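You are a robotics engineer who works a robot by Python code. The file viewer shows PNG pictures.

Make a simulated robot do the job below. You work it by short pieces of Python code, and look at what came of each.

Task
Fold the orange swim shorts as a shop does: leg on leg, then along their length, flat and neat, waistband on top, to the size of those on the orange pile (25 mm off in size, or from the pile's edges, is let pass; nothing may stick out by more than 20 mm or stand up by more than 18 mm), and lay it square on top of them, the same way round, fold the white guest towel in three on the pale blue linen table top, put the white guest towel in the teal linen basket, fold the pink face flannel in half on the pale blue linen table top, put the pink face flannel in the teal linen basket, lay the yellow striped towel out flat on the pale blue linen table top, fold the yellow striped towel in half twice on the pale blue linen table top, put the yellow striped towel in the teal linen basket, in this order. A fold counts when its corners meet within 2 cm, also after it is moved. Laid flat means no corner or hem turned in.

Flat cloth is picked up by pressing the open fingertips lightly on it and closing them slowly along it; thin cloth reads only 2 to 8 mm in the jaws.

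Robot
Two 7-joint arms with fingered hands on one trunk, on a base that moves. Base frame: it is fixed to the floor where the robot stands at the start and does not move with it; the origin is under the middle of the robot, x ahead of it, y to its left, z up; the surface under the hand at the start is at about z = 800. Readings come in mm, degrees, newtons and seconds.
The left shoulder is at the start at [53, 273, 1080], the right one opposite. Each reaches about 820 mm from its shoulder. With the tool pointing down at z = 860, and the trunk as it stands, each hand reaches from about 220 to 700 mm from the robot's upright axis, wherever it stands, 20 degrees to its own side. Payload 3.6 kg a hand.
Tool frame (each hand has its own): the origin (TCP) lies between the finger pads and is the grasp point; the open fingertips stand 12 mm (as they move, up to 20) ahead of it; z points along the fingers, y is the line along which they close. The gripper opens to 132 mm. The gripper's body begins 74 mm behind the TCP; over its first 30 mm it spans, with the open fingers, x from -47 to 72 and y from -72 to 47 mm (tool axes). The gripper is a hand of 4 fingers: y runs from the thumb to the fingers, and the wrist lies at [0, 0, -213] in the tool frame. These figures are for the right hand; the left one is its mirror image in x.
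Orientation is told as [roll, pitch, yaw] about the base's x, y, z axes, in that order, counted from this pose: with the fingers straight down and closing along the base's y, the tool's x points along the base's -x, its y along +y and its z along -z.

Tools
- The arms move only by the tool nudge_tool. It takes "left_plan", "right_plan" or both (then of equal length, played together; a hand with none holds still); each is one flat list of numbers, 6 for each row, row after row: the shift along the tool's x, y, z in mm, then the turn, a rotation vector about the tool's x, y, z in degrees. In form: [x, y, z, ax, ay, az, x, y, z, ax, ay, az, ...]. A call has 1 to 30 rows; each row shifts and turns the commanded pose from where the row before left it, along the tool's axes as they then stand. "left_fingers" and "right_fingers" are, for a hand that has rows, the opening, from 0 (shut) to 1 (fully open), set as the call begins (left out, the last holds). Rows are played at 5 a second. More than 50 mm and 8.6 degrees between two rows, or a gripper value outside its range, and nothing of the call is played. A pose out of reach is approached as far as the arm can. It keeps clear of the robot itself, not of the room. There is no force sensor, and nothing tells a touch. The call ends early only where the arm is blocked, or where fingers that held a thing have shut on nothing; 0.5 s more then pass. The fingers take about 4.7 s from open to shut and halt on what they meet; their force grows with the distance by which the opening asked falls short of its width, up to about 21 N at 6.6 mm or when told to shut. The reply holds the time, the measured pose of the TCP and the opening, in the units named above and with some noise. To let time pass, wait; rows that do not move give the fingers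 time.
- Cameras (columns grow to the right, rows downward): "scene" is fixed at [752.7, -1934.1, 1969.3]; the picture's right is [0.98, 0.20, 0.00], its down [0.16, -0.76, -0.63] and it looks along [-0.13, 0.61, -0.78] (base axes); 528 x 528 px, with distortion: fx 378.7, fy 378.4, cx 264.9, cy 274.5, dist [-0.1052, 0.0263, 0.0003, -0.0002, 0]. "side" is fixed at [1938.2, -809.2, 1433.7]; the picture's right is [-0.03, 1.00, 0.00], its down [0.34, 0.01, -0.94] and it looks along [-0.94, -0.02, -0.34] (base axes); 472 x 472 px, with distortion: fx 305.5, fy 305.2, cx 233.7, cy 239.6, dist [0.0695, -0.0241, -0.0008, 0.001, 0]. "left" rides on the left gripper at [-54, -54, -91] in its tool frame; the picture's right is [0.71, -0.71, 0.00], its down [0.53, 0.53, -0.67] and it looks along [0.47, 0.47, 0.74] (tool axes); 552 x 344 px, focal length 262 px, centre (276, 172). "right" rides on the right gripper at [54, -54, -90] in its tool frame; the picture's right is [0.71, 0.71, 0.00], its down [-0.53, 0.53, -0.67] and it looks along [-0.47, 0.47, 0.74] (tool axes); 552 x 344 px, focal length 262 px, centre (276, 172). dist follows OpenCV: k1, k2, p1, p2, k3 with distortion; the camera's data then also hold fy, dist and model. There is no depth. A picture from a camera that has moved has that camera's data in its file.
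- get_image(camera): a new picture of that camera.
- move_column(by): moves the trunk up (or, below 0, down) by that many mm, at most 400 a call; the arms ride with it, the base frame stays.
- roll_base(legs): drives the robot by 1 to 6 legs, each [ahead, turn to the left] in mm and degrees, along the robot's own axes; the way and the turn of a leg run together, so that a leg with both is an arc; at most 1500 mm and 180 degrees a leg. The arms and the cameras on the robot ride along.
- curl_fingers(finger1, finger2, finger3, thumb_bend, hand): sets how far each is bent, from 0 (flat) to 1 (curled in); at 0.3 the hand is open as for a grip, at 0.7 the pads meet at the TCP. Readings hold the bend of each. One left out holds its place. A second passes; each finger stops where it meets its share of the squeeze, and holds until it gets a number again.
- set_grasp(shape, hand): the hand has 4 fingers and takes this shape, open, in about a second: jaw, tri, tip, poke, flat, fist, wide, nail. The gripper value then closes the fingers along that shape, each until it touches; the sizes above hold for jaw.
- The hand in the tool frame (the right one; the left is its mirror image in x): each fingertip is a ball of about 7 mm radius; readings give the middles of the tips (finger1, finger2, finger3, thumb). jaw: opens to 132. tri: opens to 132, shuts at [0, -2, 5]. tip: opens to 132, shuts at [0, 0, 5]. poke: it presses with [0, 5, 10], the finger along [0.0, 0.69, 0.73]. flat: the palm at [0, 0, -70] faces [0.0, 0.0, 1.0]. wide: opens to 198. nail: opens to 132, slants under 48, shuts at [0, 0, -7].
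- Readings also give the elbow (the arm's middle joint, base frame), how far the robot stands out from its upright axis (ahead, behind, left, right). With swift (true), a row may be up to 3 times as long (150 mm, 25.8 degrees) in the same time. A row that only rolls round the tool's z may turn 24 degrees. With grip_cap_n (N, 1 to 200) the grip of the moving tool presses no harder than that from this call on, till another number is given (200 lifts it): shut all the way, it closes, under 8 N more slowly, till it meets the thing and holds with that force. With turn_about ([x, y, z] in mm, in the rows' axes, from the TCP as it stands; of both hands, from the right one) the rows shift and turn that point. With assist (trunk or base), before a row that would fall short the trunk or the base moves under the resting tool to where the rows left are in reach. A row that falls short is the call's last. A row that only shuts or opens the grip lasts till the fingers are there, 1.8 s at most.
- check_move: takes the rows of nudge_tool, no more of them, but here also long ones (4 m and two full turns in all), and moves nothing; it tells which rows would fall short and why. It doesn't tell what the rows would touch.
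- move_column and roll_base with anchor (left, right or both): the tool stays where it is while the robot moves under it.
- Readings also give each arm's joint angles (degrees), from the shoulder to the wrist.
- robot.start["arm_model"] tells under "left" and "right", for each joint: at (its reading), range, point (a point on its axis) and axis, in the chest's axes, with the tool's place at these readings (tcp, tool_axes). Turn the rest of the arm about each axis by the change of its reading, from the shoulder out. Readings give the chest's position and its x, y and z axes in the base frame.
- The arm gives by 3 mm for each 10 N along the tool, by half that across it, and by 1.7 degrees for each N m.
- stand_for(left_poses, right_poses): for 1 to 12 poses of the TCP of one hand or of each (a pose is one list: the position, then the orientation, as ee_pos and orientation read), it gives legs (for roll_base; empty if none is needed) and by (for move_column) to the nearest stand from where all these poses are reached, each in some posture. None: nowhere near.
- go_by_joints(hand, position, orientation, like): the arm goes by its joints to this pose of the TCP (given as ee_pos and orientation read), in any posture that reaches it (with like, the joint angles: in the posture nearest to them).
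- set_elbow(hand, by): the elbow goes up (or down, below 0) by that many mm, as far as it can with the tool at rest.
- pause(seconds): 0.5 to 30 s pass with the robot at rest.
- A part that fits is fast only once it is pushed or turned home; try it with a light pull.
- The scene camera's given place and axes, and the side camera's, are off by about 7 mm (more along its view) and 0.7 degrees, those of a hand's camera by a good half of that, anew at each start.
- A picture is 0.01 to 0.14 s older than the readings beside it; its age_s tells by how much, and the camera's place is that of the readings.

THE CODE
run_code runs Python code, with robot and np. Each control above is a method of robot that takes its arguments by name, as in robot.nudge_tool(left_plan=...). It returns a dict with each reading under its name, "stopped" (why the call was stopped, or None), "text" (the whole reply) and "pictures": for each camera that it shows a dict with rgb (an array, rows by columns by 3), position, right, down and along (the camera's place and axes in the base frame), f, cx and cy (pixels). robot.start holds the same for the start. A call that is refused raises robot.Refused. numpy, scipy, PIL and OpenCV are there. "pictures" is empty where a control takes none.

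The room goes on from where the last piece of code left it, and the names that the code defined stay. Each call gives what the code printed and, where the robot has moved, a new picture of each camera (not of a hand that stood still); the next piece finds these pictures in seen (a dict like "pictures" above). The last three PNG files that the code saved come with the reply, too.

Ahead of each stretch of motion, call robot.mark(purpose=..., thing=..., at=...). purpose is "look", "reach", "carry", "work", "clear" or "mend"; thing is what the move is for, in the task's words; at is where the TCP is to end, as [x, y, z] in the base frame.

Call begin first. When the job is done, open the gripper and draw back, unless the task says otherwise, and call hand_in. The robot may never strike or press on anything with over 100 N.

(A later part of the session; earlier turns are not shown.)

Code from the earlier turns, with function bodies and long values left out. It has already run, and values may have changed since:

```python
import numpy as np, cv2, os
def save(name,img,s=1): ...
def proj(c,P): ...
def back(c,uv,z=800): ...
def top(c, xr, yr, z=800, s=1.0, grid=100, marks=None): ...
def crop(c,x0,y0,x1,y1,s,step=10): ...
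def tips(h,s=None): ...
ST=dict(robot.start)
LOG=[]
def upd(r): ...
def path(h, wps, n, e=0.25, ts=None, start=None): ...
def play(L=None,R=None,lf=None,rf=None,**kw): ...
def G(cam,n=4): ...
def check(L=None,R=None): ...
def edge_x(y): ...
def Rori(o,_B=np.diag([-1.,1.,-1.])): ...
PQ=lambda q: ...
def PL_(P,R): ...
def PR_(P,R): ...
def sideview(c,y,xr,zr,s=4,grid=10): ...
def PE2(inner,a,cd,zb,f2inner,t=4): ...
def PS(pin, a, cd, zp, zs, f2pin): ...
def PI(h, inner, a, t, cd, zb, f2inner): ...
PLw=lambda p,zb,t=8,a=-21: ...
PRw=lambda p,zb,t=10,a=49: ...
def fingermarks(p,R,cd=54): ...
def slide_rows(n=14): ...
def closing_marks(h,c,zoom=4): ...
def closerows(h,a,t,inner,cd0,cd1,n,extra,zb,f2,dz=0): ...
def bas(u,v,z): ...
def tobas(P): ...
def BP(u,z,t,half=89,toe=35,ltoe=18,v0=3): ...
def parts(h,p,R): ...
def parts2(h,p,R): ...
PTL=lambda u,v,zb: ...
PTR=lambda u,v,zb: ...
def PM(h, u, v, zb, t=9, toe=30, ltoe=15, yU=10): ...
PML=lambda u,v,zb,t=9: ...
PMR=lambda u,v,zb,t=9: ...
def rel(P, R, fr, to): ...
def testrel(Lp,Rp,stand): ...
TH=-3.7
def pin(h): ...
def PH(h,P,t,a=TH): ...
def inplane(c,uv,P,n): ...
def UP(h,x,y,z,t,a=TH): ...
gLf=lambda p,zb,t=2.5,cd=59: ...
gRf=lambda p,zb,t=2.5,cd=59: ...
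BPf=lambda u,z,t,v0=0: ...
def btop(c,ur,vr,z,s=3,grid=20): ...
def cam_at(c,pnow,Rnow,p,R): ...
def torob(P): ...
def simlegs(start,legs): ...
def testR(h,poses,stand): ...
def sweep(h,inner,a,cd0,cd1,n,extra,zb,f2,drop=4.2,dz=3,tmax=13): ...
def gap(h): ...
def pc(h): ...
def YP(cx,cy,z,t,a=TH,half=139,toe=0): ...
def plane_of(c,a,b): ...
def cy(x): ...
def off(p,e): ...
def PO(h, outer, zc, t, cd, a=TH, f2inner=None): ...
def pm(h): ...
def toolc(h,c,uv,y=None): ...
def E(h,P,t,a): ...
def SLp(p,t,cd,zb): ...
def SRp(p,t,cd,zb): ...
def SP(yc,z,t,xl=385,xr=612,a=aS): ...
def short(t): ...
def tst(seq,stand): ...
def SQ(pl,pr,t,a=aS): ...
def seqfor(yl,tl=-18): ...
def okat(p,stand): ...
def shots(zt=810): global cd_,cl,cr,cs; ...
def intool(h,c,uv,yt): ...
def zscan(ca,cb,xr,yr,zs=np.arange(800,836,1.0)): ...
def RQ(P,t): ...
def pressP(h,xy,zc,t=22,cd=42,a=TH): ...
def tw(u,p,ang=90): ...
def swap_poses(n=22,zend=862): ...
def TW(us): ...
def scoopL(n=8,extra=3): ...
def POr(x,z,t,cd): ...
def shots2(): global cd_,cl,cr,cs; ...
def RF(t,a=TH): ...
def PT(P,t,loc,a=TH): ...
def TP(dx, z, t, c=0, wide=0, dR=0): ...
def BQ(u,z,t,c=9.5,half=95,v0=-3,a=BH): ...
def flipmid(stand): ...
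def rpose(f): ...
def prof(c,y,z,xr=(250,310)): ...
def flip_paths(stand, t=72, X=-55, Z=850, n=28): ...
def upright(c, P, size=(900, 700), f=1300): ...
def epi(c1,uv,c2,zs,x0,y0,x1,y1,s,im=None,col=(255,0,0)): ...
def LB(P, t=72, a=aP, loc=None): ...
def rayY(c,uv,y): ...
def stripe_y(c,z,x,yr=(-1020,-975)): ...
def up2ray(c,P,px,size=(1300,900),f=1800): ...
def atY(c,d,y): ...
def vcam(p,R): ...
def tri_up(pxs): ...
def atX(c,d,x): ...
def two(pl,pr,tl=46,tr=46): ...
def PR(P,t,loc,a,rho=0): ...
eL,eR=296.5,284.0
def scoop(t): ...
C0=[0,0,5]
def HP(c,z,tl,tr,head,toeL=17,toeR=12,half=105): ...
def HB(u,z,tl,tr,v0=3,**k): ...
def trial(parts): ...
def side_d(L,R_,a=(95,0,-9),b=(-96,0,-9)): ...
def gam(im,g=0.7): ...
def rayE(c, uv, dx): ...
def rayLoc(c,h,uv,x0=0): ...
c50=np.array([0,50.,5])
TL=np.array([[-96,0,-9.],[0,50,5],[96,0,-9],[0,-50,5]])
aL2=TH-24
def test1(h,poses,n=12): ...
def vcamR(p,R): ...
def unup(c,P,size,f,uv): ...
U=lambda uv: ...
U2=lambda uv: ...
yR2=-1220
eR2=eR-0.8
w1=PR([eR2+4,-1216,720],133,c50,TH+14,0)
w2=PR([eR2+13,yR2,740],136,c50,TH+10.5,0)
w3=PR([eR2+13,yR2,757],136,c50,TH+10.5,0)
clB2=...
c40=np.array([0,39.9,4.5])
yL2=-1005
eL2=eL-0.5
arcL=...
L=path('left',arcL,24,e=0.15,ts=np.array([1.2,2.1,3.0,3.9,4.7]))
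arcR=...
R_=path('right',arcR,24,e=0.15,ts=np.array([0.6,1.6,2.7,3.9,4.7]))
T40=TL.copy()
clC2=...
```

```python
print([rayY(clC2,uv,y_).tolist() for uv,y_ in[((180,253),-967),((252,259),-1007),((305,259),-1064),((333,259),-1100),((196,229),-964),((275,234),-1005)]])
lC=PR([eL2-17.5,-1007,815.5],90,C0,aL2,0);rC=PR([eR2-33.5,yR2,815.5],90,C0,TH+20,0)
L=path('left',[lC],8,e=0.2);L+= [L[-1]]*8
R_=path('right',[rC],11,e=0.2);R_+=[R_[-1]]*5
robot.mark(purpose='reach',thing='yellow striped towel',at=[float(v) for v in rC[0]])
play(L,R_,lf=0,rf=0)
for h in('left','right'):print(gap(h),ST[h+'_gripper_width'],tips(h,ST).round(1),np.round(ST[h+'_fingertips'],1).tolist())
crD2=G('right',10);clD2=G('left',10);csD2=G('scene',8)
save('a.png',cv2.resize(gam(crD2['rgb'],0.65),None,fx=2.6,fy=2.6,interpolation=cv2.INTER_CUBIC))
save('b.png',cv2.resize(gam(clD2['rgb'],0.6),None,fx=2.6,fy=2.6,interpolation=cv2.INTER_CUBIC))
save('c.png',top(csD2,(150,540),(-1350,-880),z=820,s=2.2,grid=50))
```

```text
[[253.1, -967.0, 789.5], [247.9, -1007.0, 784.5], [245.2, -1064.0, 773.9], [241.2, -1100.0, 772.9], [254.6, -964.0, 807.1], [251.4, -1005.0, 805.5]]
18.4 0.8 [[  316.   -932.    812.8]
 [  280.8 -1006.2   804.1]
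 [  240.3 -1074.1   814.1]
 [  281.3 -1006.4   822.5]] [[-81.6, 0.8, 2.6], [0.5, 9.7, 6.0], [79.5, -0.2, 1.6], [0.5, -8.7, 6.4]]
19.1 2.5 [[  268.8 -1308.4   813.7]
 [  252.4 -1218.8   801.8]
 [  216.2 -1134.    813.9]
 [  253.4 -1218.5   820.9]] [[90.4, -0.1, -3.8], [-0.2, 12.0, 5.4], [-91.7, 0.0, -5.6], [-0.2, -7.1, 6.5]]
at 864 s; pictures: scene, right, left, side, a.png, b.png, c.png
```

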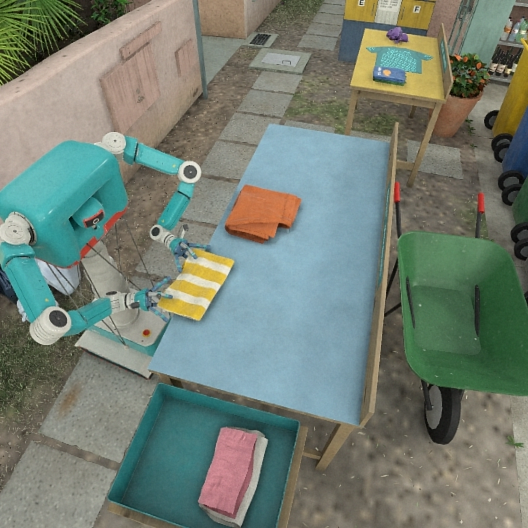

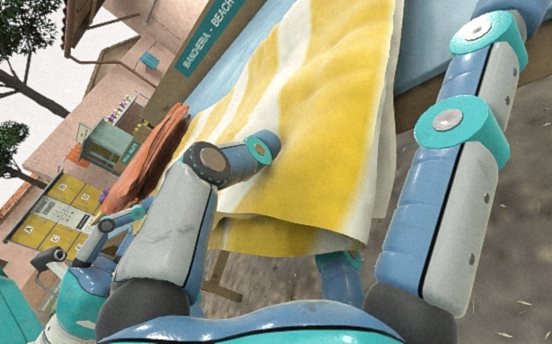

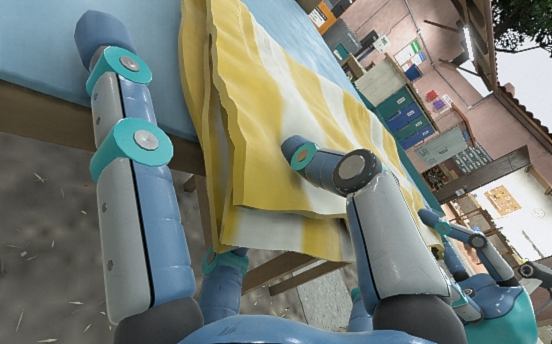

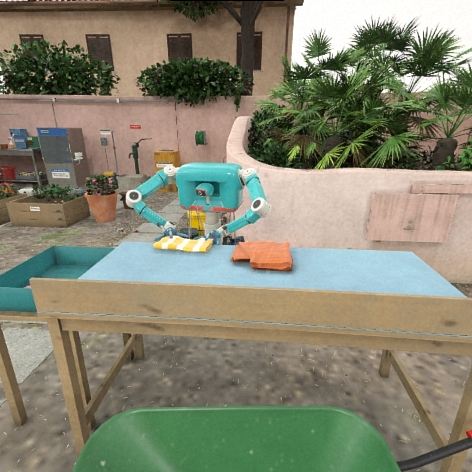

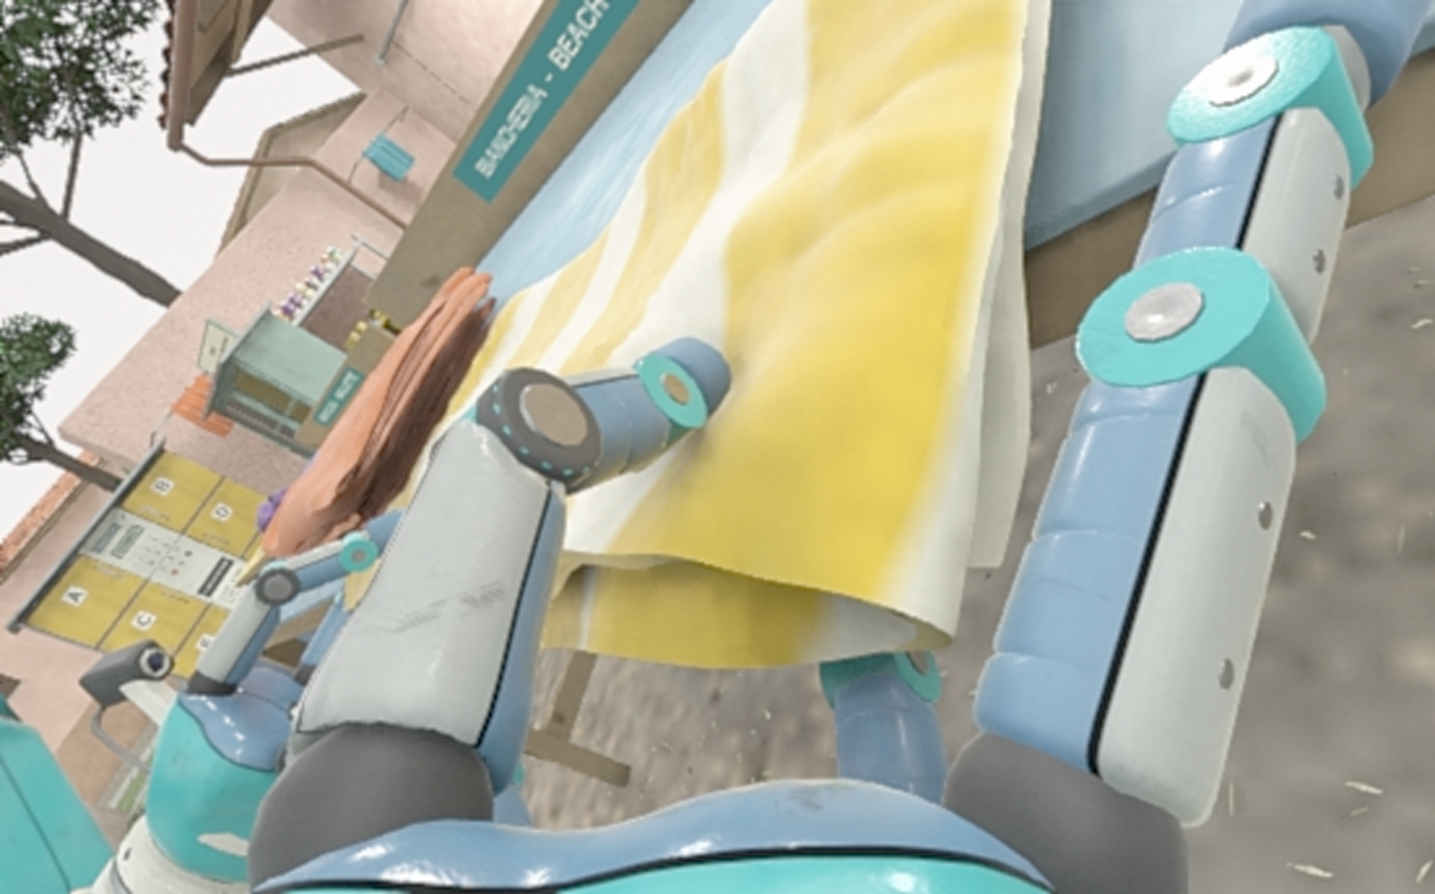

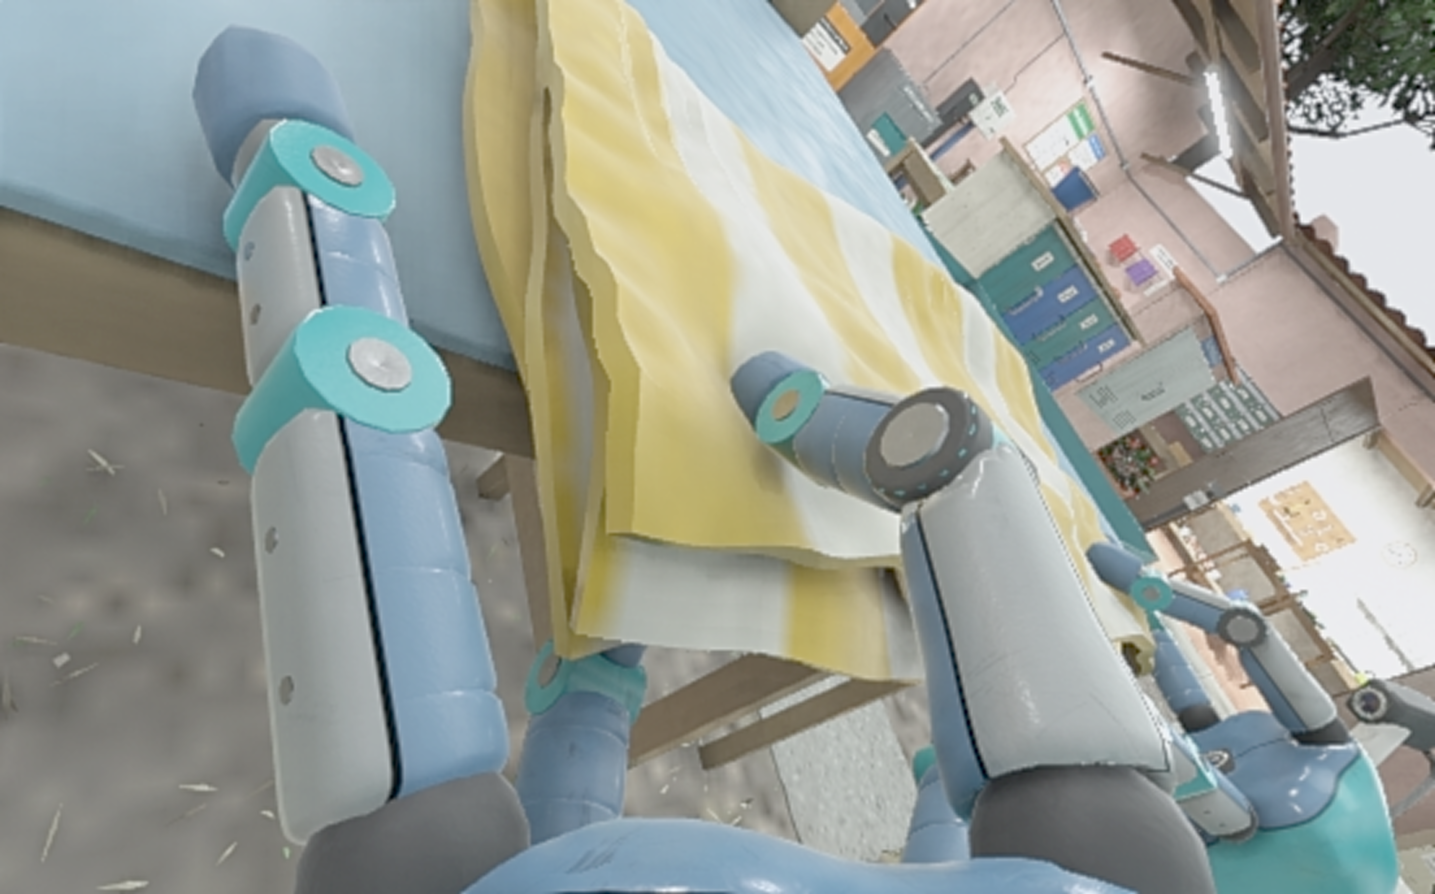

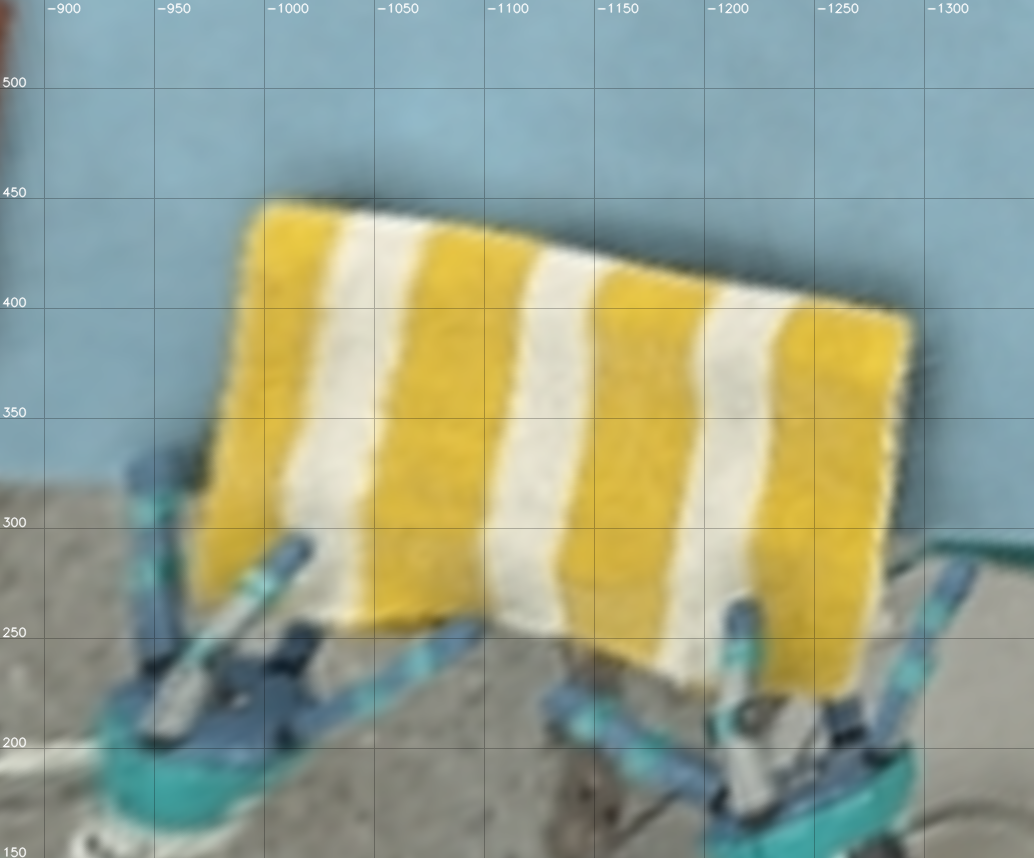

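```python
clD2=G('left',20)
save('a.png',gam(crop(clD2,175,90,295,275,6.5),0.6))
save('b.png',gam(crop(crD2,90,170,260,290,7),0.6))
print(ST['left_shape'],ST['left_bend'],ST['right_shape'],ST['right_bend'])
hist=[(l['t'],l.get('left_shape'),l.get('left_bend'),l.get('left_gripper_width'),l.get('right_shape'),l.get('right_bend'),l.get('right_gripper_width')) for l in LOG if 'left_bend' in l]
for x_ in hist[-60:]:print(x_)
```

```text
tip [0.2, 0.68, 0.23, 0.69] tip [0.11, 0.66, 0.1, 0.7]
(716.1, 'tip', [0.07, 0.57, 0.07, 0.57], 40.4, 'tip', [0.06, 0.6, 0.06, 0.6], 34.2)
(718.4, 'tip', [0.07, 0.57, 0.07, 0.57], 40.4, 'tip', [0.1, 0.68, 0.1, 0.7], 0.0)
(720.5, 'tip', [0.07, 0.55, 0.07, 0.56], 46.1, 'tip', [0.28, 0.68, 0.28, 0.7], 0.0)
(723.0, 'tip', [0.07, 0.55, 0.07, 0.56], 49.4, 'tip', [0.28, 0.68, 0.28, 0.7], 0.0)
(725.5, 'tip', [0.14, 0.66, 0.15, 0.7], 0.0, 'tip', [0.28, 0.68, 0.28, 0.7], 0.0)
(727.0, 'tip', [0.28, 0.66, 0.25, 0.7], 0.0, 'tip', [0.06, 0.62, 0.05, 0.62], 26.9)
(727.9, 'tip', [0.28, 0.66, 0.25, 0.7], 0.0, 'tip', [0.06, 0.62, 0.05, 0.62], 26.9)
(730.0, 'tip', [0.28, 0.66, 0.25, 0.7], 0.0, 'tip', [0.17, 0.67, 0.15, 0.7], 0.0)
(731.9, 'tip', [0.28, 0.66, 0.25, 0.7], 0.0, 'tip', [0.27, 0.67, 0.28, 0.7], 0.0)
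(734.0, 'tip', [0.28, 0.67, 0.25, 0.7], 0.0, 'tip', [0.27, 0.67, 0.28, 0.7], 0.0)
(735.9, 'tip', [0.28, 0.67, 0.25, 0.7], 0.0, 'tip', [0.27, 0.67, 0.28, 0.7], 0.0)
(739.7, 'tip', [0.28, 0.68, 0.25, 0.7], 0.0, 'tip', [0.27, 0.67, 0.28, 0.7], 0.0)
(744.3, 'tip', [0.05, 0.62, 0.08, 0.62], 25.9, 'tip', [0.09, 0.62, 0.05, 0.62], 26.4)
(747.3, 'tip', [0.05, 0.62, 0.08, 0.62], 25.9, 'tip', [0.09, 0.62, 0.05, 0.62], 26.4)
(751.4, 'tip', [0.05, 0.56, 0.08, 0.55], 47.4, 'tip', [0.09, 0.55, 0.05, 0.55], 48.4)
(753.2, 'tip', [0.05, 0.56, 0.07, 0.55], 47.4, 'tip', [0.05, 0.55, 0.05, 0.55], 48.4)
(755.2, 'tip', [0.05, 0.56, 0.06, 0.55], 48.2, 'tip', [0.04, 0.56, 0.05, 0.55], 49.0)
(757.7, 'tip', [0.1, 0.67, 0.1, 0.7], 0.0, 'tip', [0.08, 0.67, 0.08, 0.7], 0.0)
(759.6, 'tip', [0.28, 0.68, 0.27, 0.7], 0.0, 'tip', [0.27, 0.67, 0.27, 0.7], 0.0)
(761.4, 'tip', [0.28, 0.68, 0.27, 0.7], 0.0, 'tip', [0.27, 0.67, 0.27, 0.7], 0.0)
(763.4, 'tip', [0.28, 0.68, 0.27, 0.7], 0.0, 'tip', [0.27, 0.67, 0.27, 0.7], 0.0)
(766.1, 'tip', [0.28, 0.69, 0.27, 0.7], 0.0, 'tip', [0.27, 0.67, 0.27, 0.7], 0.0)
(767.7, 'tip', [0.28, 0.69, 0.27, 0.7], 0.0, 'tip', [0.27, 0.67, 0.27, 0.7], 0.0)
(768.8, 'tip', [0.28, 0.69, 0.27, 0.7], 0.0, 'tip', [0.27, 0.67, 0.27, 0.7], 0.0)
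(772.5, 'tip', [0.06, 0.62, 0.07, 0.61], 28.7, 'tip', [0.09, 0.62, 0.04, 0.62], 26.9)
(773.8, 'tip', [0.06, 0.62, 0.07, 0.61], 28.7, 'tip', [0.09, 0.62, 0.04, 0.62], 26.9)
(775.2, 'tip', [0.06, 0.62, 0.07, 0.61], 28.7, 'tip', [0.09, 0.62, 0.04, 0.62], 26.9)
(782.2, 'tip', [0.06, 0.62, 0.07, 0.61], 28.7, 'tip', [0.09, 0.62, 0.04, 0.62], 26.9)
(783.3, 'fingers', [0.06, 0.62, 0.06, 0.41], 98.9, 'tip', [0.09, 0.62, 0.04, 0.62], 26.9)
(786.0, 'fingers', [0.01, 0.62, 0.06, 0.4], 100.9, 'tip', [0.09, 0.62, 0.04, 0.62], 26.9)
(788.0, 'fingers', [0.05, 0.62, 0.06, 0.4], 99.2, 'tip', [0.09, 0.62, 0.04, 0.62], 26.9)
(789.2, 'fingers', [0.05, 0.64, 0.06, 0.67], 82.0, 'tip', [0.09, 0.62, 0.04, 0.62], 26.9)
(791.6, 'fingers', [0.05, 0.6, 0.06, 0.84], 82.0, 'tip', [0.09, 0.62, 0.04, 0.62], 26.9)
(794.3, 'fingers', [0.05, 0.6, 0.06, 0.86], 82.2, 'tip', [0.09, 0.62, 0.04, 0.62], 26.9)
(795.9, 'fingers', [0.05, 0.6, 0.06, 0.86], 82.2, 'tip', [0.09, 0.62, 0.04, 0.62], 26.9)
(796.9, 'fingers', [0.05, 0.55, 0.06, 0.88], 82.3, 'tip', [0.09, 0.62, 0.04, 0.62], 26.9)
(799.5, 'fingers', [0.05, 0.55, 0.06, 0.88], 82.3, 'tip', [0.09, 0.62, 0.04, 0.62], 26.9)
(800.8, 'fingers', [0.05, 0.55, 0.06, 0.56], 86.9, 'tip', [0.09, 0.62, 0.04, 0.62], 26.9)
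(803.3, 'fingers', [0.05, 0.55, 0.06, 0.48], 91.5, 'tip', [0.09, 0.62, 0.04, 0.62], 26.9)
(806.7, 'tip', [0.19, 0.69, 0.16, 0.69], 0.0, 'tip', [0.09, 0.62, 0.04, 0.62], 26.9)
(809.0, 'tip', [0.28, 0.7, 0.17, 0.69], 0.0, 'tip', [0.09, 0.62, 0.04, 0.62], 26.9)
(810.4, 'tip', [0.28, 0.7, 0.17, 0.69], 0.0, 'tip', [0.09, 0.62, 0.04, 0.62], 26.9)
(814.8, 'tip', [0.05, 0.6, 0.05, 0.6], 33.7, 'tip', [0.09, 0.62, 0.04, 0.62], 26.9)
(816.0, 'tip', [0.05, 0.6, 0.05, 0.6], 33.7, 'tip', [0.09, 0.62, 0.04, 0.62], 26.9)
(819.3, 'tip', [0.05, 0.6, 0.05, 0.6], 33.7, 'tip', [0.09, 0.62, 0.04, 0.62], 26.9)
(821.3, 'tip', [0.05, 0.6, 0.05, 0.6], 33.7, 'tip', [0.09, 0.62, 0.04, 0.62], 26.9)
(823.7, 'tip', [0.05, 0.6, 0.05, 0.6], 33.7, 'tip', [0.09, 0.62, 0.04, 0.62], 26.9)
(826.2, 'tip', [0.05, 0.6, 0.05, 0.6], 33.5, 'tip', [0.09, 0.62, 0.04, 0.62], 26.8)
(828.0, 'tip', [0.05, 0.6, 0.05, 0.6], 33.8, 'tip', [0.09, 0.62, 0.04, 0.62], 26.9)
(831.3, 'tip', [0.05, 0.61, 0.05, 0.6], 32.5, 'tip', [0.09, 0.63, 0.04, 0.62], 25.4)
(832.4, 'fingers', [0.05, 0.6, 0.05, 0.4], 99.3, 'tip', [0.09, 0.62, 0.04, 0.62], 27.4)
(836.6, 'fingers', [0.05, 0.56, 0.05, 0.4], 99.4, 'tip', [0.09, 0.43, 0.04, 0.43], 89.4)
(840.7, 'tip', [0.05, 0.43, 0.05, 0.44], 86.3, 'tip', [0.09, 0.43, 0.04, 0.43], 89.3)
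(841.9, 'fingers', [0.05, 0.55, 0.05, 0.44], 95.0, 'tip', [0.08, 0.43, 0.04, 0.43], 89.2)
(842.9, 'fingers', [0.05, 0.55, 0.05, 0.44], 95.0, 'fingers', [0.08, 0.53, 0.04, 0.44], 92.0)
(847.5, 'fingers', [0.05, 0.55, 0.05, 0.44], 95.0, 'tip', [0.09, 0.43, 0.04, 0.42], 89.7)
(850.5, 'fingers', [0.05, 0.55, 0.05, 0.44], 95.0, 'tip', [0.09, 0.43, 0.04, 0.42], 89.7)
(854.9, 'tip', [0.05, 0.44, 0.05, 0.44], 86.6, 'tip', [0.09, 0.43, 0.04, 0.42], 89.7)
(860.0, 'tip', [0.05, 0.5, 0.06, 0.5], 65.6, 'tip', [0.09, 0.43, 0.04, 0.42], 89.7)
(863.8, 'tip', [0.2, 0.68, 0.23, 0.69], 0.8, 'tip', [0.11, 0.66, 0.1, 0.7], 2.5)
at 864 s; pictures: a.png, b.png
```

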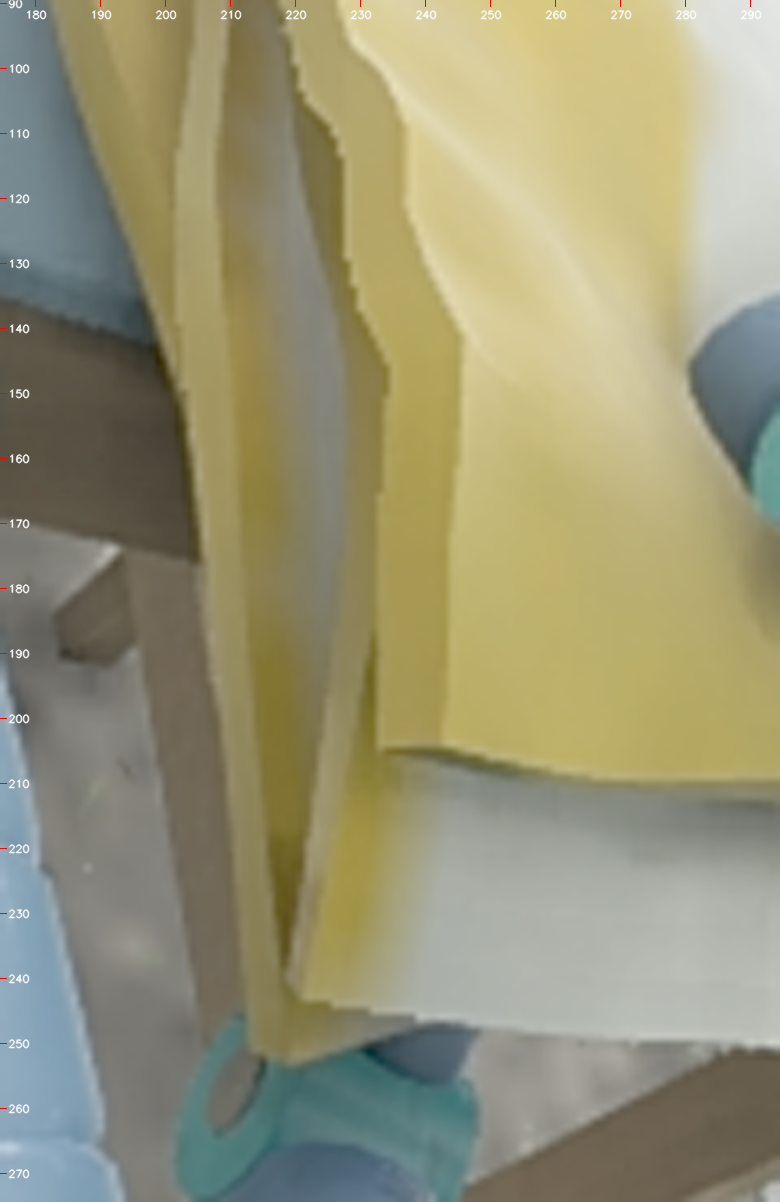

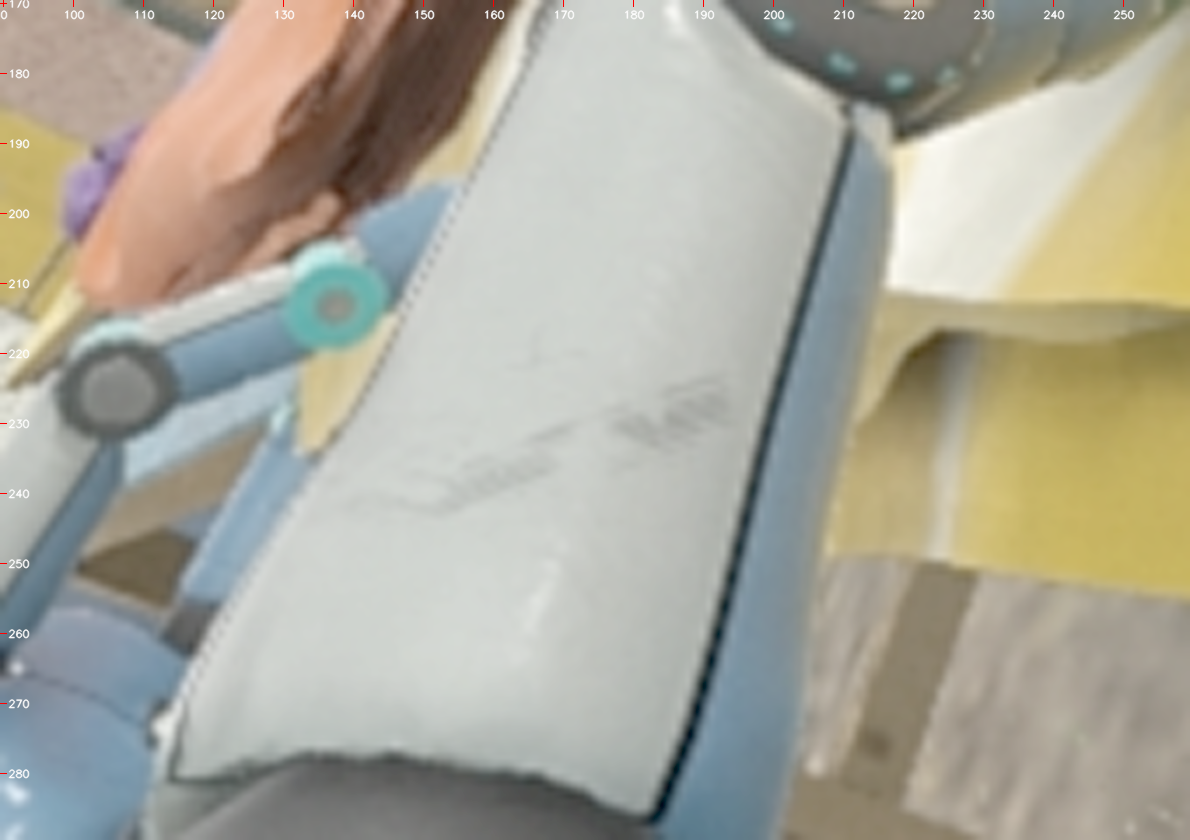

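```python
for l in LOG:
    if 'left_bend' not in l:continue
    for h in('left','right'):
        b=l[h+'_bend']
        if l[h+'_shape']=='fingers' and b[1]>0.6 and b[3]>0.6:
            F=np.array(l[h+'_fingertips']);print(l['t'],h,b,round(float(np.linalg.norm(F[1]-F[3])),1),F.round(0).tolist())
```

```text
349.9 left [0.28, 0.63, 0.28, 0.61] 32.9 [[-75.0, 0.0, 4.0], [1.0, 10.0, 11.0], [75.0, 0.0, 4.0], [0.0, -22.0, 6.0]]
376.1 right [0.28, 0.67, 0.27, 0.68] 15.6 [[75.0, 0.0, 4.0], [-0.0, 11.0, 7.0], [-76.0, 0.0, 4.0], [-0.0, -4.0, 3.0]]
377.5 left [0.28, 0.7, 0.28, 0.7] 15.1 [[-75.0, 0.0, 4.0], [0.0, 9.0, 3.0], [75.0, 0.0, 4.0], [0.0, -6.0, 4.0]]
377.5 right [0.28, 0.66, 0.27, 0.71] 15.4 [[75.0, 0.0, 4.0], [-0.0, 12.0, 7.0], [-76.0, 0.0, 4.0], [-0.0, -3.0, 3.0]]
380.3 left [0.28, 0.72, 0.28, 0.7] 15.7 [[-75.0, 0.0, 4.0], [-0.0, 5.0, 2.0], [75.0, 0.0, 4.0], [1.0, -10.0, 7.0]]
380.3 right [0.28, 0.65, 0.27, 0.72] 15.4 [[75.0, 0.0, 4.0], [-0.0, 12.0, 7.0], [-76.0, 0.0, 4.0], [-0.0, -3.0, 3.0]]
381.1 left [0.28, 0.72, 0.28, 0.7] 15.7 [[-75.0, 0.0, 4.0], [-0.0, 5.0, 2.0], [75.0, 0.0, 4.0], [1.0, -10.0, 7.0]]
381.1 right [0.28, 0.65, 0.27, 0.72] 15.4 [[75.0, 0.0, 4.0], [-0.0, 12.0, 7.0], [-76.0, 0.0, 4.0], [-0.0, -3.0, 3.0]]
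382.4 right [0.28, 0.65, 0.27, 0.72] 15.4 [[75.0, 0.0, 4.0], [-0.0, 12.0, 7.0], [-76.0, 0.0, 4.0], [-0.0, -3.0, 3.0]]
789.2 left [0.05, 0.64, 0.06, 0.67] 20.8 [[-96.0, -0.0, -10.0], [0.0, 15.0, 5.0], [95.0, 0.0, -9.0], [0.0, -5.0, -1.0]]
at 864 s; pictures: none, as the robot has not moved
```

```python
prev={}
for l in LOG:
    if 'left_bend' not in l:continue
    row=[]
    for h in('left','right'):
        b=l[h+'_bend'];F=np.array(l[h+'_fingertips']);g=round(float(np.linalg.norm(F[1]-F[3])),1)
        if b[1]>0.6 and b[3]>0.6 and g<26 and abs(prev.get(h,0)-g)>0.6:row.append((h,l[h+'_shape'],b,g,l[h+'_gripper_width']))
        prev[h]=g
    if row:print(l['t'],row)
```

```text
21.4 [('left', 'tip', [0.17, 0.67, 0.15, 0.7], 15.9, 0.0), ('right', 'tip', [0.17, 0.68, 0.14, 0.7], 13.5, 0.0)]
23.1 [('left', 'tip', [0.27, 0.67, 0.17, 0.7], 15.0, 0.0)]
42.2 [('left', 'tip', [0.27, 0.66, 0.17, 0.7], 17.1, 0.0), ('right', 'tip', [0.17, 0.68, 0.27, 0.7], 14.7, 0.0)]
94.0 [('left', 'tip', [0.26, 0.7, 0.28, 0.68], 16.6, 11.9), ('right', 'tip', [0.25, 0.7, 0.28, 0.66], 18.7, 18.1)]
103.4 [('left', 'tip', [0.27, 0.71, 0.28, 0.68], 14.6, 11.1), ('right', 'tip', [0.27, 0.71, 0.28, 0.67], 15.3, 15.6)]
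119.2 [('right', 'tip', [0.27, 0.71, 0.27, 0.67], 16.0, 15.0)]
124.0 [('left', 'tip', [0.27, 0.71, 0.28, 0.68], 13.8, 10.7)]
128.3 [('left', 'tip', [0.26, 0.71, 0.28, 0.68], 16.7, 10.6), ('right', 'tip', [0.27, 0.71, 0.27, 0.67], 16.6, 13.9)]
141.7 [('left', 'tip', [0.08, 0.69, 0.06, 0.69], 16.2, 3.2), ('right', 'tip', [0.07, 0.69, 0.07, 0.69], 16.7, 3.4)]
145.4 [('left', 'tip', [0.05, 0.69, 0.06, 0.68], 17.9, 4.6)]
152.5 [('right', 'tip', [0.05, 0.69, 0.06, 0.69], 14.6, 2.0)]
162.2 [('right', 'tip', [0.13, 0.66, 0.12, 0.7], 12.7, 0.0)]
190.3 [('left', 'tip', [0.05, 0.65, 0.06, 0.7], 17.4, 7.6), ('right', 'tip', [0.2, 0.7, 0.16, 0.68], 15.2, 6.8)]
194.2 [('left', 'tip', [0.06, 0.68, 0.05, 0.7], 11.0, 0.0)]
217.2 [('left', 'tip', [0.06, 0.67, 0.06, 0.66], 25.8, 13.6)]
219.1 [('left', 'tip', [0.21, 0.68, 0.2, 0.7], 6.5, 0.0)]
236.2 [('left', 'tip', [0.1, 0.72, 0.1, 0.63], 16.7, 6.8)]
240.3 [('left', 'tip', [0.27, 0.73, 0.27, 0.63], 8.6, 6.3)]
248.9 [('right', 'tip', [0.18, 0.7, 0.17, 0.69], 13.3, 5.6)]
276.7 [('left', 'tip', [0.19, 0.71, 0.19, 0.68], 13.7, 10.6), ('right', 'tip', [0.17, 0.68, 0.16, 0.7], 16.5, 1.8)]
279.1 [('right', 'tip', [0.28, 0.7, 0.24, 0.71], 12.3, 1.4)]
285.1 [('left', 'tip', [0.27, 0.71, 0.27, 0.68], 12.2, 10.0)]
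316.0 [('right', 'tip', [0.09, 0.67, 0.1, 0.69], 20.2, 0.7)]
318.3 [('left', 'tip', [0.28, 0.69, 0.28, 0.62], 17.6, 8.8), ('right', 'tip', [0.28, 0.68, 0.27, 0.69], 18.9, 1.3)]
333.8 [('left', 'tip', [0.28, 0.71, 0.28, 0.61], 15.5, 6.0), ('right', 'tip', [0.28, 0.67, 0.27, 0.69], 17.3, 1.1)]
340.4 [('left', 'tip', [0.28, 0.72, 0.28, 0.61], 16.5, 6.0)]
376.1 [('right', 'fingers', [0.28, 0.67, 0.27, 0.68], 15.6, 60.2)]
377.5 [('left', 'fingers', [0.28, 0.7, 0.28, 0.7], 15.1, 60.4)]
407.7 [('left', 'tip', [0.24, 0.7, 0.18, 0.7], 6.8, 0.0), ('right', 'tip', [0.21, 0.71, 0.25, 0.7], 7.9, 0.0)]
424.9 [('right', 'tip', [0.11, 0.63, 0.12, 0.7], 16.6, 14.7)]
427.8 [('left', 'tip', [0.27, 0.73, 0.27, 0.61], 12.5, 8.5), ('right', 'tip', [0.27, 0.64, 0.27, 0.7], 11.2, 9.2)]
444.9 [('left', 'tip', [0.14, 0.69, 0.14, 0.69], 14.5, 0.3), ('right', 'tip', [0.15, 0.68, 0.14, 0.7], 15.7, 2.5)]
457.2 [('left', 'tip', [0.28, 0.69, 0.28, 0.7], 15.0, 0.4), ('right', 'tip', [0.28, 0.68, 0.28, 0.7], 14.7, 1.5)]
462.8 [('left', 'tip', [0.28, 0.69, 0.28, 0.7], 13.9, 0.4)]
488.1 [('right', 'tip', [0.14, 0.67, 0.15, 0.7], 13.7, 0.0)]
509.7 [('left', 'tip', [0.1, 0.67, 0.1, 0.7], 14.0, 0.0)]
519.2 [('right', 'tip', [0.17, 0.67, 0.19, 0.7], 12.4, 0.0)]
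529.1 [('right', 'tip', [0.17, 0.67, 0.19, 0.7], 14.4, 0.0)]
537.0 [('right', 'tip', [0.17, 0.67, 0.19, 0.7], 12.9, 0.0)]
542.4 [('right', 'tip', [0.17, 0.67, 0.19, 0.7], 13.6, 0.0)]
556.7 [('right', 'tip', [0.17, 0.67, 0.19, 0.7], 11.9, 0.0)]
594.5 [('right', 'tip', [0.13, 0.68, 0.12, 0.7], 7.7, 0.0)]
602.6 [('left', 'tip', [0.14, 0.76, 0.12, 0.61], 6.7, 8.1), ('right', 'tip', [0.16, 0.67, 0.15, 0.7], 12.9, 0.0)]
610.3 [('left', 'tip', [0.11, 0.68, 0.11, 0.7], 11.9, 0.0)]
615.8 [('left', 'tip', [0.27, 0.69, 0.28, 0.7], 9.9, 0.0)]
650.9 [('left', 'tip', [0.15, 0.68, 0.13, 0.7], 13.9, 0.0), ('right', 'tip', [0.2, 0.68, 0.21, 0.68], 16.0, 13.6)]
655.5 [('left', 'tip', [0.27, 0.68, 0.2, 0.7], 12.9, 0.0), ('right', 'tip', [0.27, 0.68, 0.28, 0.68], 14.7, 13.5)]
660.1 [('left', 'tip', [0.27, 0.68, 0.19, 0.7], 13.7, 0.0)]
671.0 [('right', 'tip', [0.27, 0.68, 0.28, 0.68], 15.7, 13.3)]
679.1 [('right', 'tip', [0.13, 0.72, 0.13, 0.67], 14.5, 14.4)]
684.2 [('right', 'tip', [0.16, 0.67, 0.17, 0.7], 18.4, 0.0)]
718.4 [('right', 'tip', [0.1, 0.68, 0.1, 0.7], 8.9, 0.0)]
720.5 [('right', 'tip', [0.28, 0.68, 0.28, 0.7], 7.0, 0.0)]
725.5 [('left', 'tip', [0.14, 0.66, 0.15, 0.7], 17.2, 0.0)]
730.0 [('right', 'tip', [0.17, 0.67, 0.15, 0.7], 8.3, 0.0)]
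731.9 [('left', 'tip', [0.28, 0.66, 0.25, 0.7], 16.5, 0.0)]
734.0 [('left', 'tip', [0.28, 0.67, 0.25, 0.7], 18.0, 0.0)]
757.7 [('left', 'tip', [0.1, 0.67, 0.1, 0.7], 16.8, 0.0), ('right', 'tip', [0.08, 0.67, 0.08, 0.7], 16.8, 0.0)]
766.1 [('left', 'tip', [0.28, 0.69, 0.27, 0.7], 15.7, 0.0)]
789.2 [('left', 'fingers', [0.05, 0.64, 0.06, 0.67], 20.8, 82.0)]
806.7 [('left', 'tip', [0.19, 0.69, 0.16, 0.69], 11.9, 0.0)]
863.8 [('left', 'tip', [0.2, 0.68, 0.23, 0.69], 18.4, 0.8), ('right', 'tip', [0.11, 0.66, 0.1, 0.7], 19.1, 2.5)]
at 864 s; pictures: none, as the robot has not moved
```

```python
upd(robot.curl_fingers(finger1=0.38,finger3=0.04,hand='left'))
print('left',gap('left'),ST['left_bend'],np.round(ST['left_fingertips'],1).tolist(),'| right',gap('right'),ST['right_bend'])
print(ST['text'][:600])
clE2=G('left',12)
save('b.png',cv2.resize(gam(clE2['rgb'],0.6),None,fx=2.6,fy=2.6,interpolation=cv2.INTER_CUBIC))
```

```text
left 18.4 [0.22, 0.68, 0.05, 0.69] [[-81.3, -0.2, 1.3], [0.5, 9.7, 6.0], [97.1, -1.1, -10.8], [0.5, -8.7, 6.4]] | right 19.1 [0.26, 0.66, 0.18, 0.7]
t: 0.0
left_ee_pos: [421.8, -9.2, 1121.3]
left_orientation: [-0.4, -0.3, 0.0]
left_gripper_width: 131.9
left_shape: jaw
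left_bend: [0.3, 0.3, 0.3, 0.3]
left_fingertips: [[-73.4, 0.2, 4.8], [0.5, 72.5, 5.0], [73.4, 0.2, 5.2], [0.1, -72.7, 4.3]]
left_joint angles: [133.3, 29.9, -86.7, 70.0, -49.6, 96.2, -21.6]
left_elbow: [294.0, 248.0, 1278.1]
right_ee_pos: [332.2, -355.6, 1103.0]
right_orientation: [0.3, -0.1, 0.2]
right_gripper_width: 131.9
right_shape: jaw
right_bend: [0.3, 0.3, 0.3, 0.3]
right_fingertips: [[72.6, 0.0, 5.9], [-0.2, 70.9, 4.8], [-72.3, 0.6, 5.0], [-0.2, -72.5, 5.2]]
right_joi
at 865 s; pictures: scene, left, side, b.png
```

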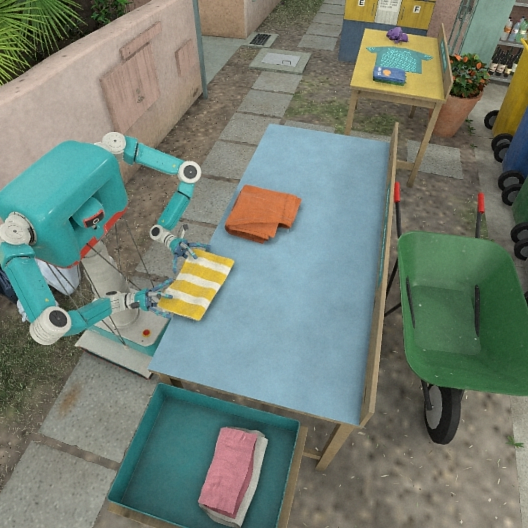

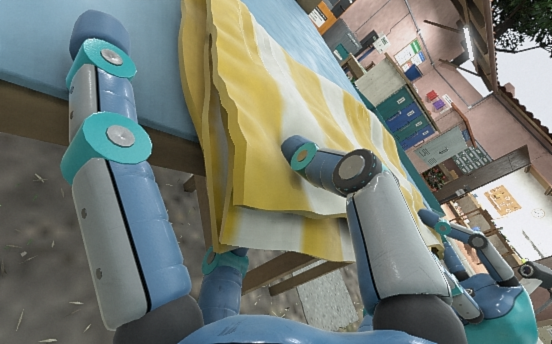

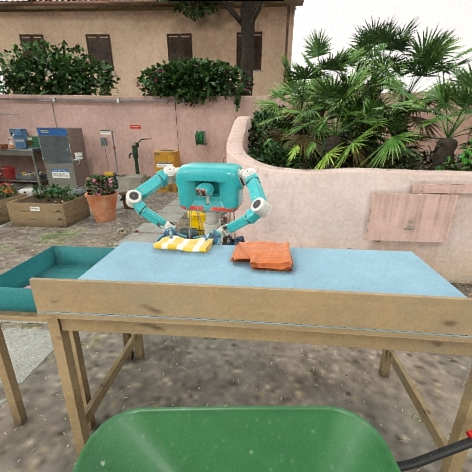

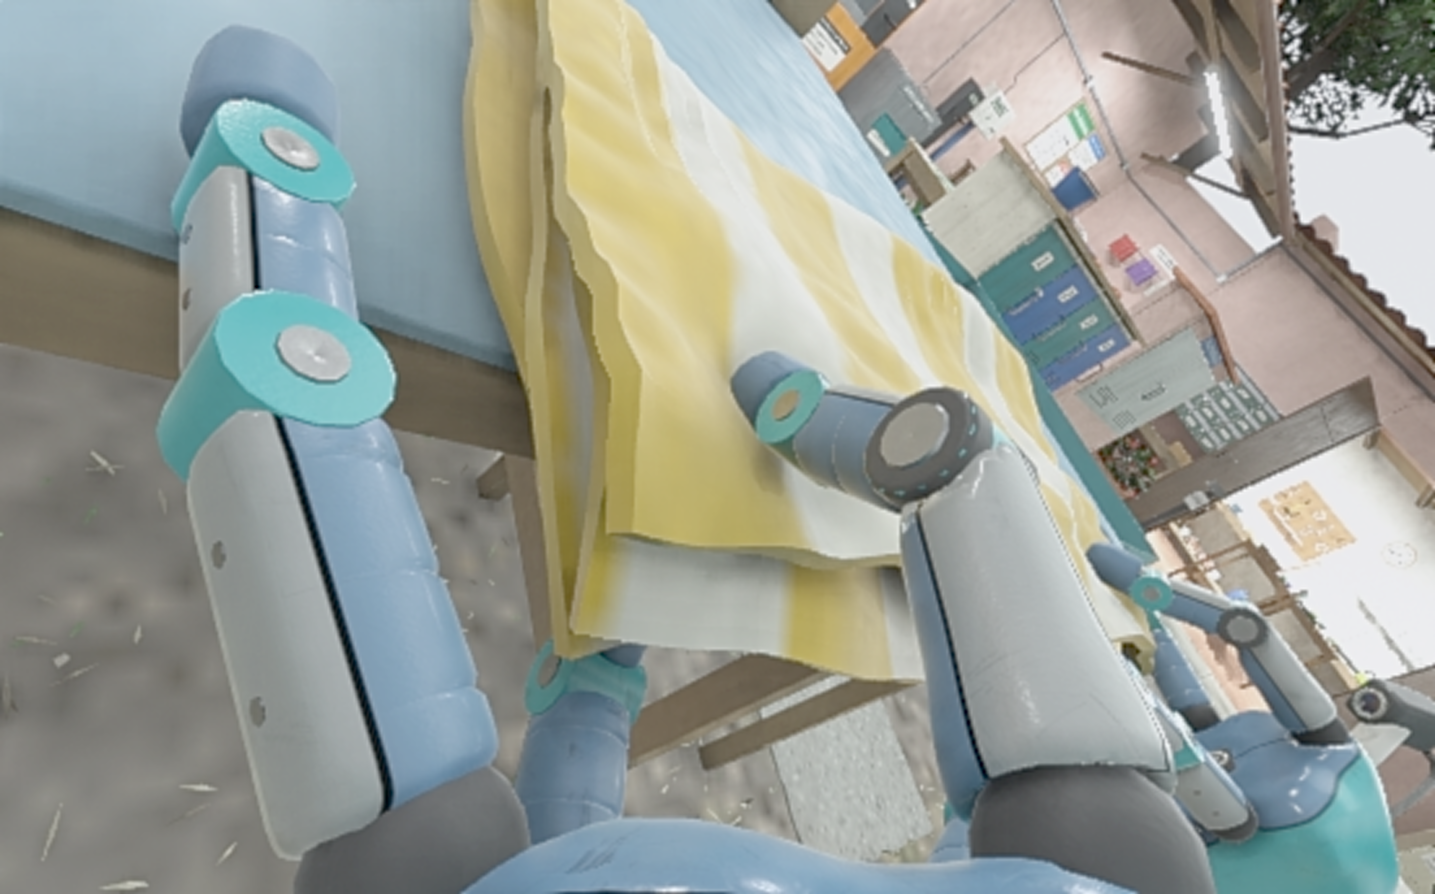

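```python
upd(robot.curl_fingers(finger3=0.04,hand='right'))
for h in('left','right'):print(h,gap(h),ST[h+'_bend'],np.round(ST[h+'_fingertips'],1).tolist(),tips(h,ST).round(0).tolist())
clE2=G('left',12);crE2=G('right',12);csE2=G('scene',8)
save('a.png',cv2.resize(gam(crE2['rgb'],0.65),None,fx=2.4,fy=2.4,interpolation=cv2.INTER_CUBIC))
save('b.png',cv2.resize(gam(clE2['rgb'],0.6),None,fx=2.4,fy=2.4,interpolation=cv2.INTER_CUBIC))
save('c.png',top(csE2,(150,540),(-1350,-880),z=820,s=2.2,grid=50))
print([rayY(clE2,uv,y_).tolist() for uv,y_ in[((243,205),-964),((221,243),-967),((215,252),-968),((303,254),-1007),((312,213),-1005)]])
print([(l['t'],l['robot x, y, heading']) for i,l in enumerate(LOG) if i>0 and 'robot x, y, heading' in l and np.abs(np.array(l['robot x, y, heading'])-np.array(LOG[i-1].get('robot x, y, heading',l['robot x, y, heading']))).max()>5])
```

```text
left 18.4 [0.37, 0.68, 0.05, 0.69] [[-62.0, -0.1, 5.1], [0.5, 9.7, 6.0], [97.1, -1.1, -10.8], [0.5, -8.7, 6.4]] [[309.0, -950.0, 814.0], [281.0, -1006.0, 804.0], [221.0, -1084.0, 815.0], [281.0, -1006.0, 822.0]]
right 19.1 [0.27, 0.66, 0.15, 0.7] [[75.3, -0.1, 2.8], [-0.2, 12.0, 5.4], [-86.3, 0.1, -0.6], [-0.2, -7.1, 6.5]] [[271.0, -1292.0, 814.0], [252.0, -1219.0, 802.0], [223.0, -1138.0, 814.0], [253.0, -1219.0, 821.0]]
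[[252.7, -964.0, 821.4], [247.7, -967.0, 805.2], [246.6, -968.0, 800.2], [239.8, -1007.0, 807.1], [252.5, -1005.0, 819.6]]
[(35.8, [109.0, -235.9, 6.2]), (112.7, [-36.6, -649.5, -1.5]), (119.2, [41.8, -652.2, -1.4]), (180.7, [99.8, -1007.3, -2.5]), (202.7, [-57.1, -1000.9, -2.7]), (272.3, [109.9, -1015.1, -5.3]), (303.0, [-51.1, -994.0, -4.0]), (333.8, [-52.5, -1759.2, -5.7]), (396.2, [-207.0, -1576.5, 4.7]), (401.3, [-13.8, -1473.6, 4.6]), (412.9, [-124.4, -1482.3, 4.4]), (429.6, [-18.2, -1470.4, 1.2]), (451.2, [-13.9, -1475.9, -13.4]), (476.8, [17.1, -1167.8, 74.1]), (481.0, [62.4, -935.6, 31.1]), (502.1, [62.3, -927.1, -10.4]), (524.8, [119.9, -937.2, -10.0]), (558.6, [13.5, -922.1, -10.1]), (585.6, [-24.0, -1053.4, -1.0]), (619.6, [90.0, -1054.5, -0.7]), (640.8, [91.4, -1056.2, 6.3]), (665.5, [89.3, -1061.4, -20.2]), (706.2, [113.4, -1078.0, -10.8]), (735.9, [-11.4, -1050.5, -10.8]), (753.2, [102.2, -1070.4, -10.4]), (763.4, [-24.8, -1048.7, -10.4]), (773.8, [-98.3, -1032.4, -10.4]), (775.2, [-205.5, -1016.9, -10.6])]
at 866 s; pictures: scene, right, left, side, a.png, b.png, c.png
```

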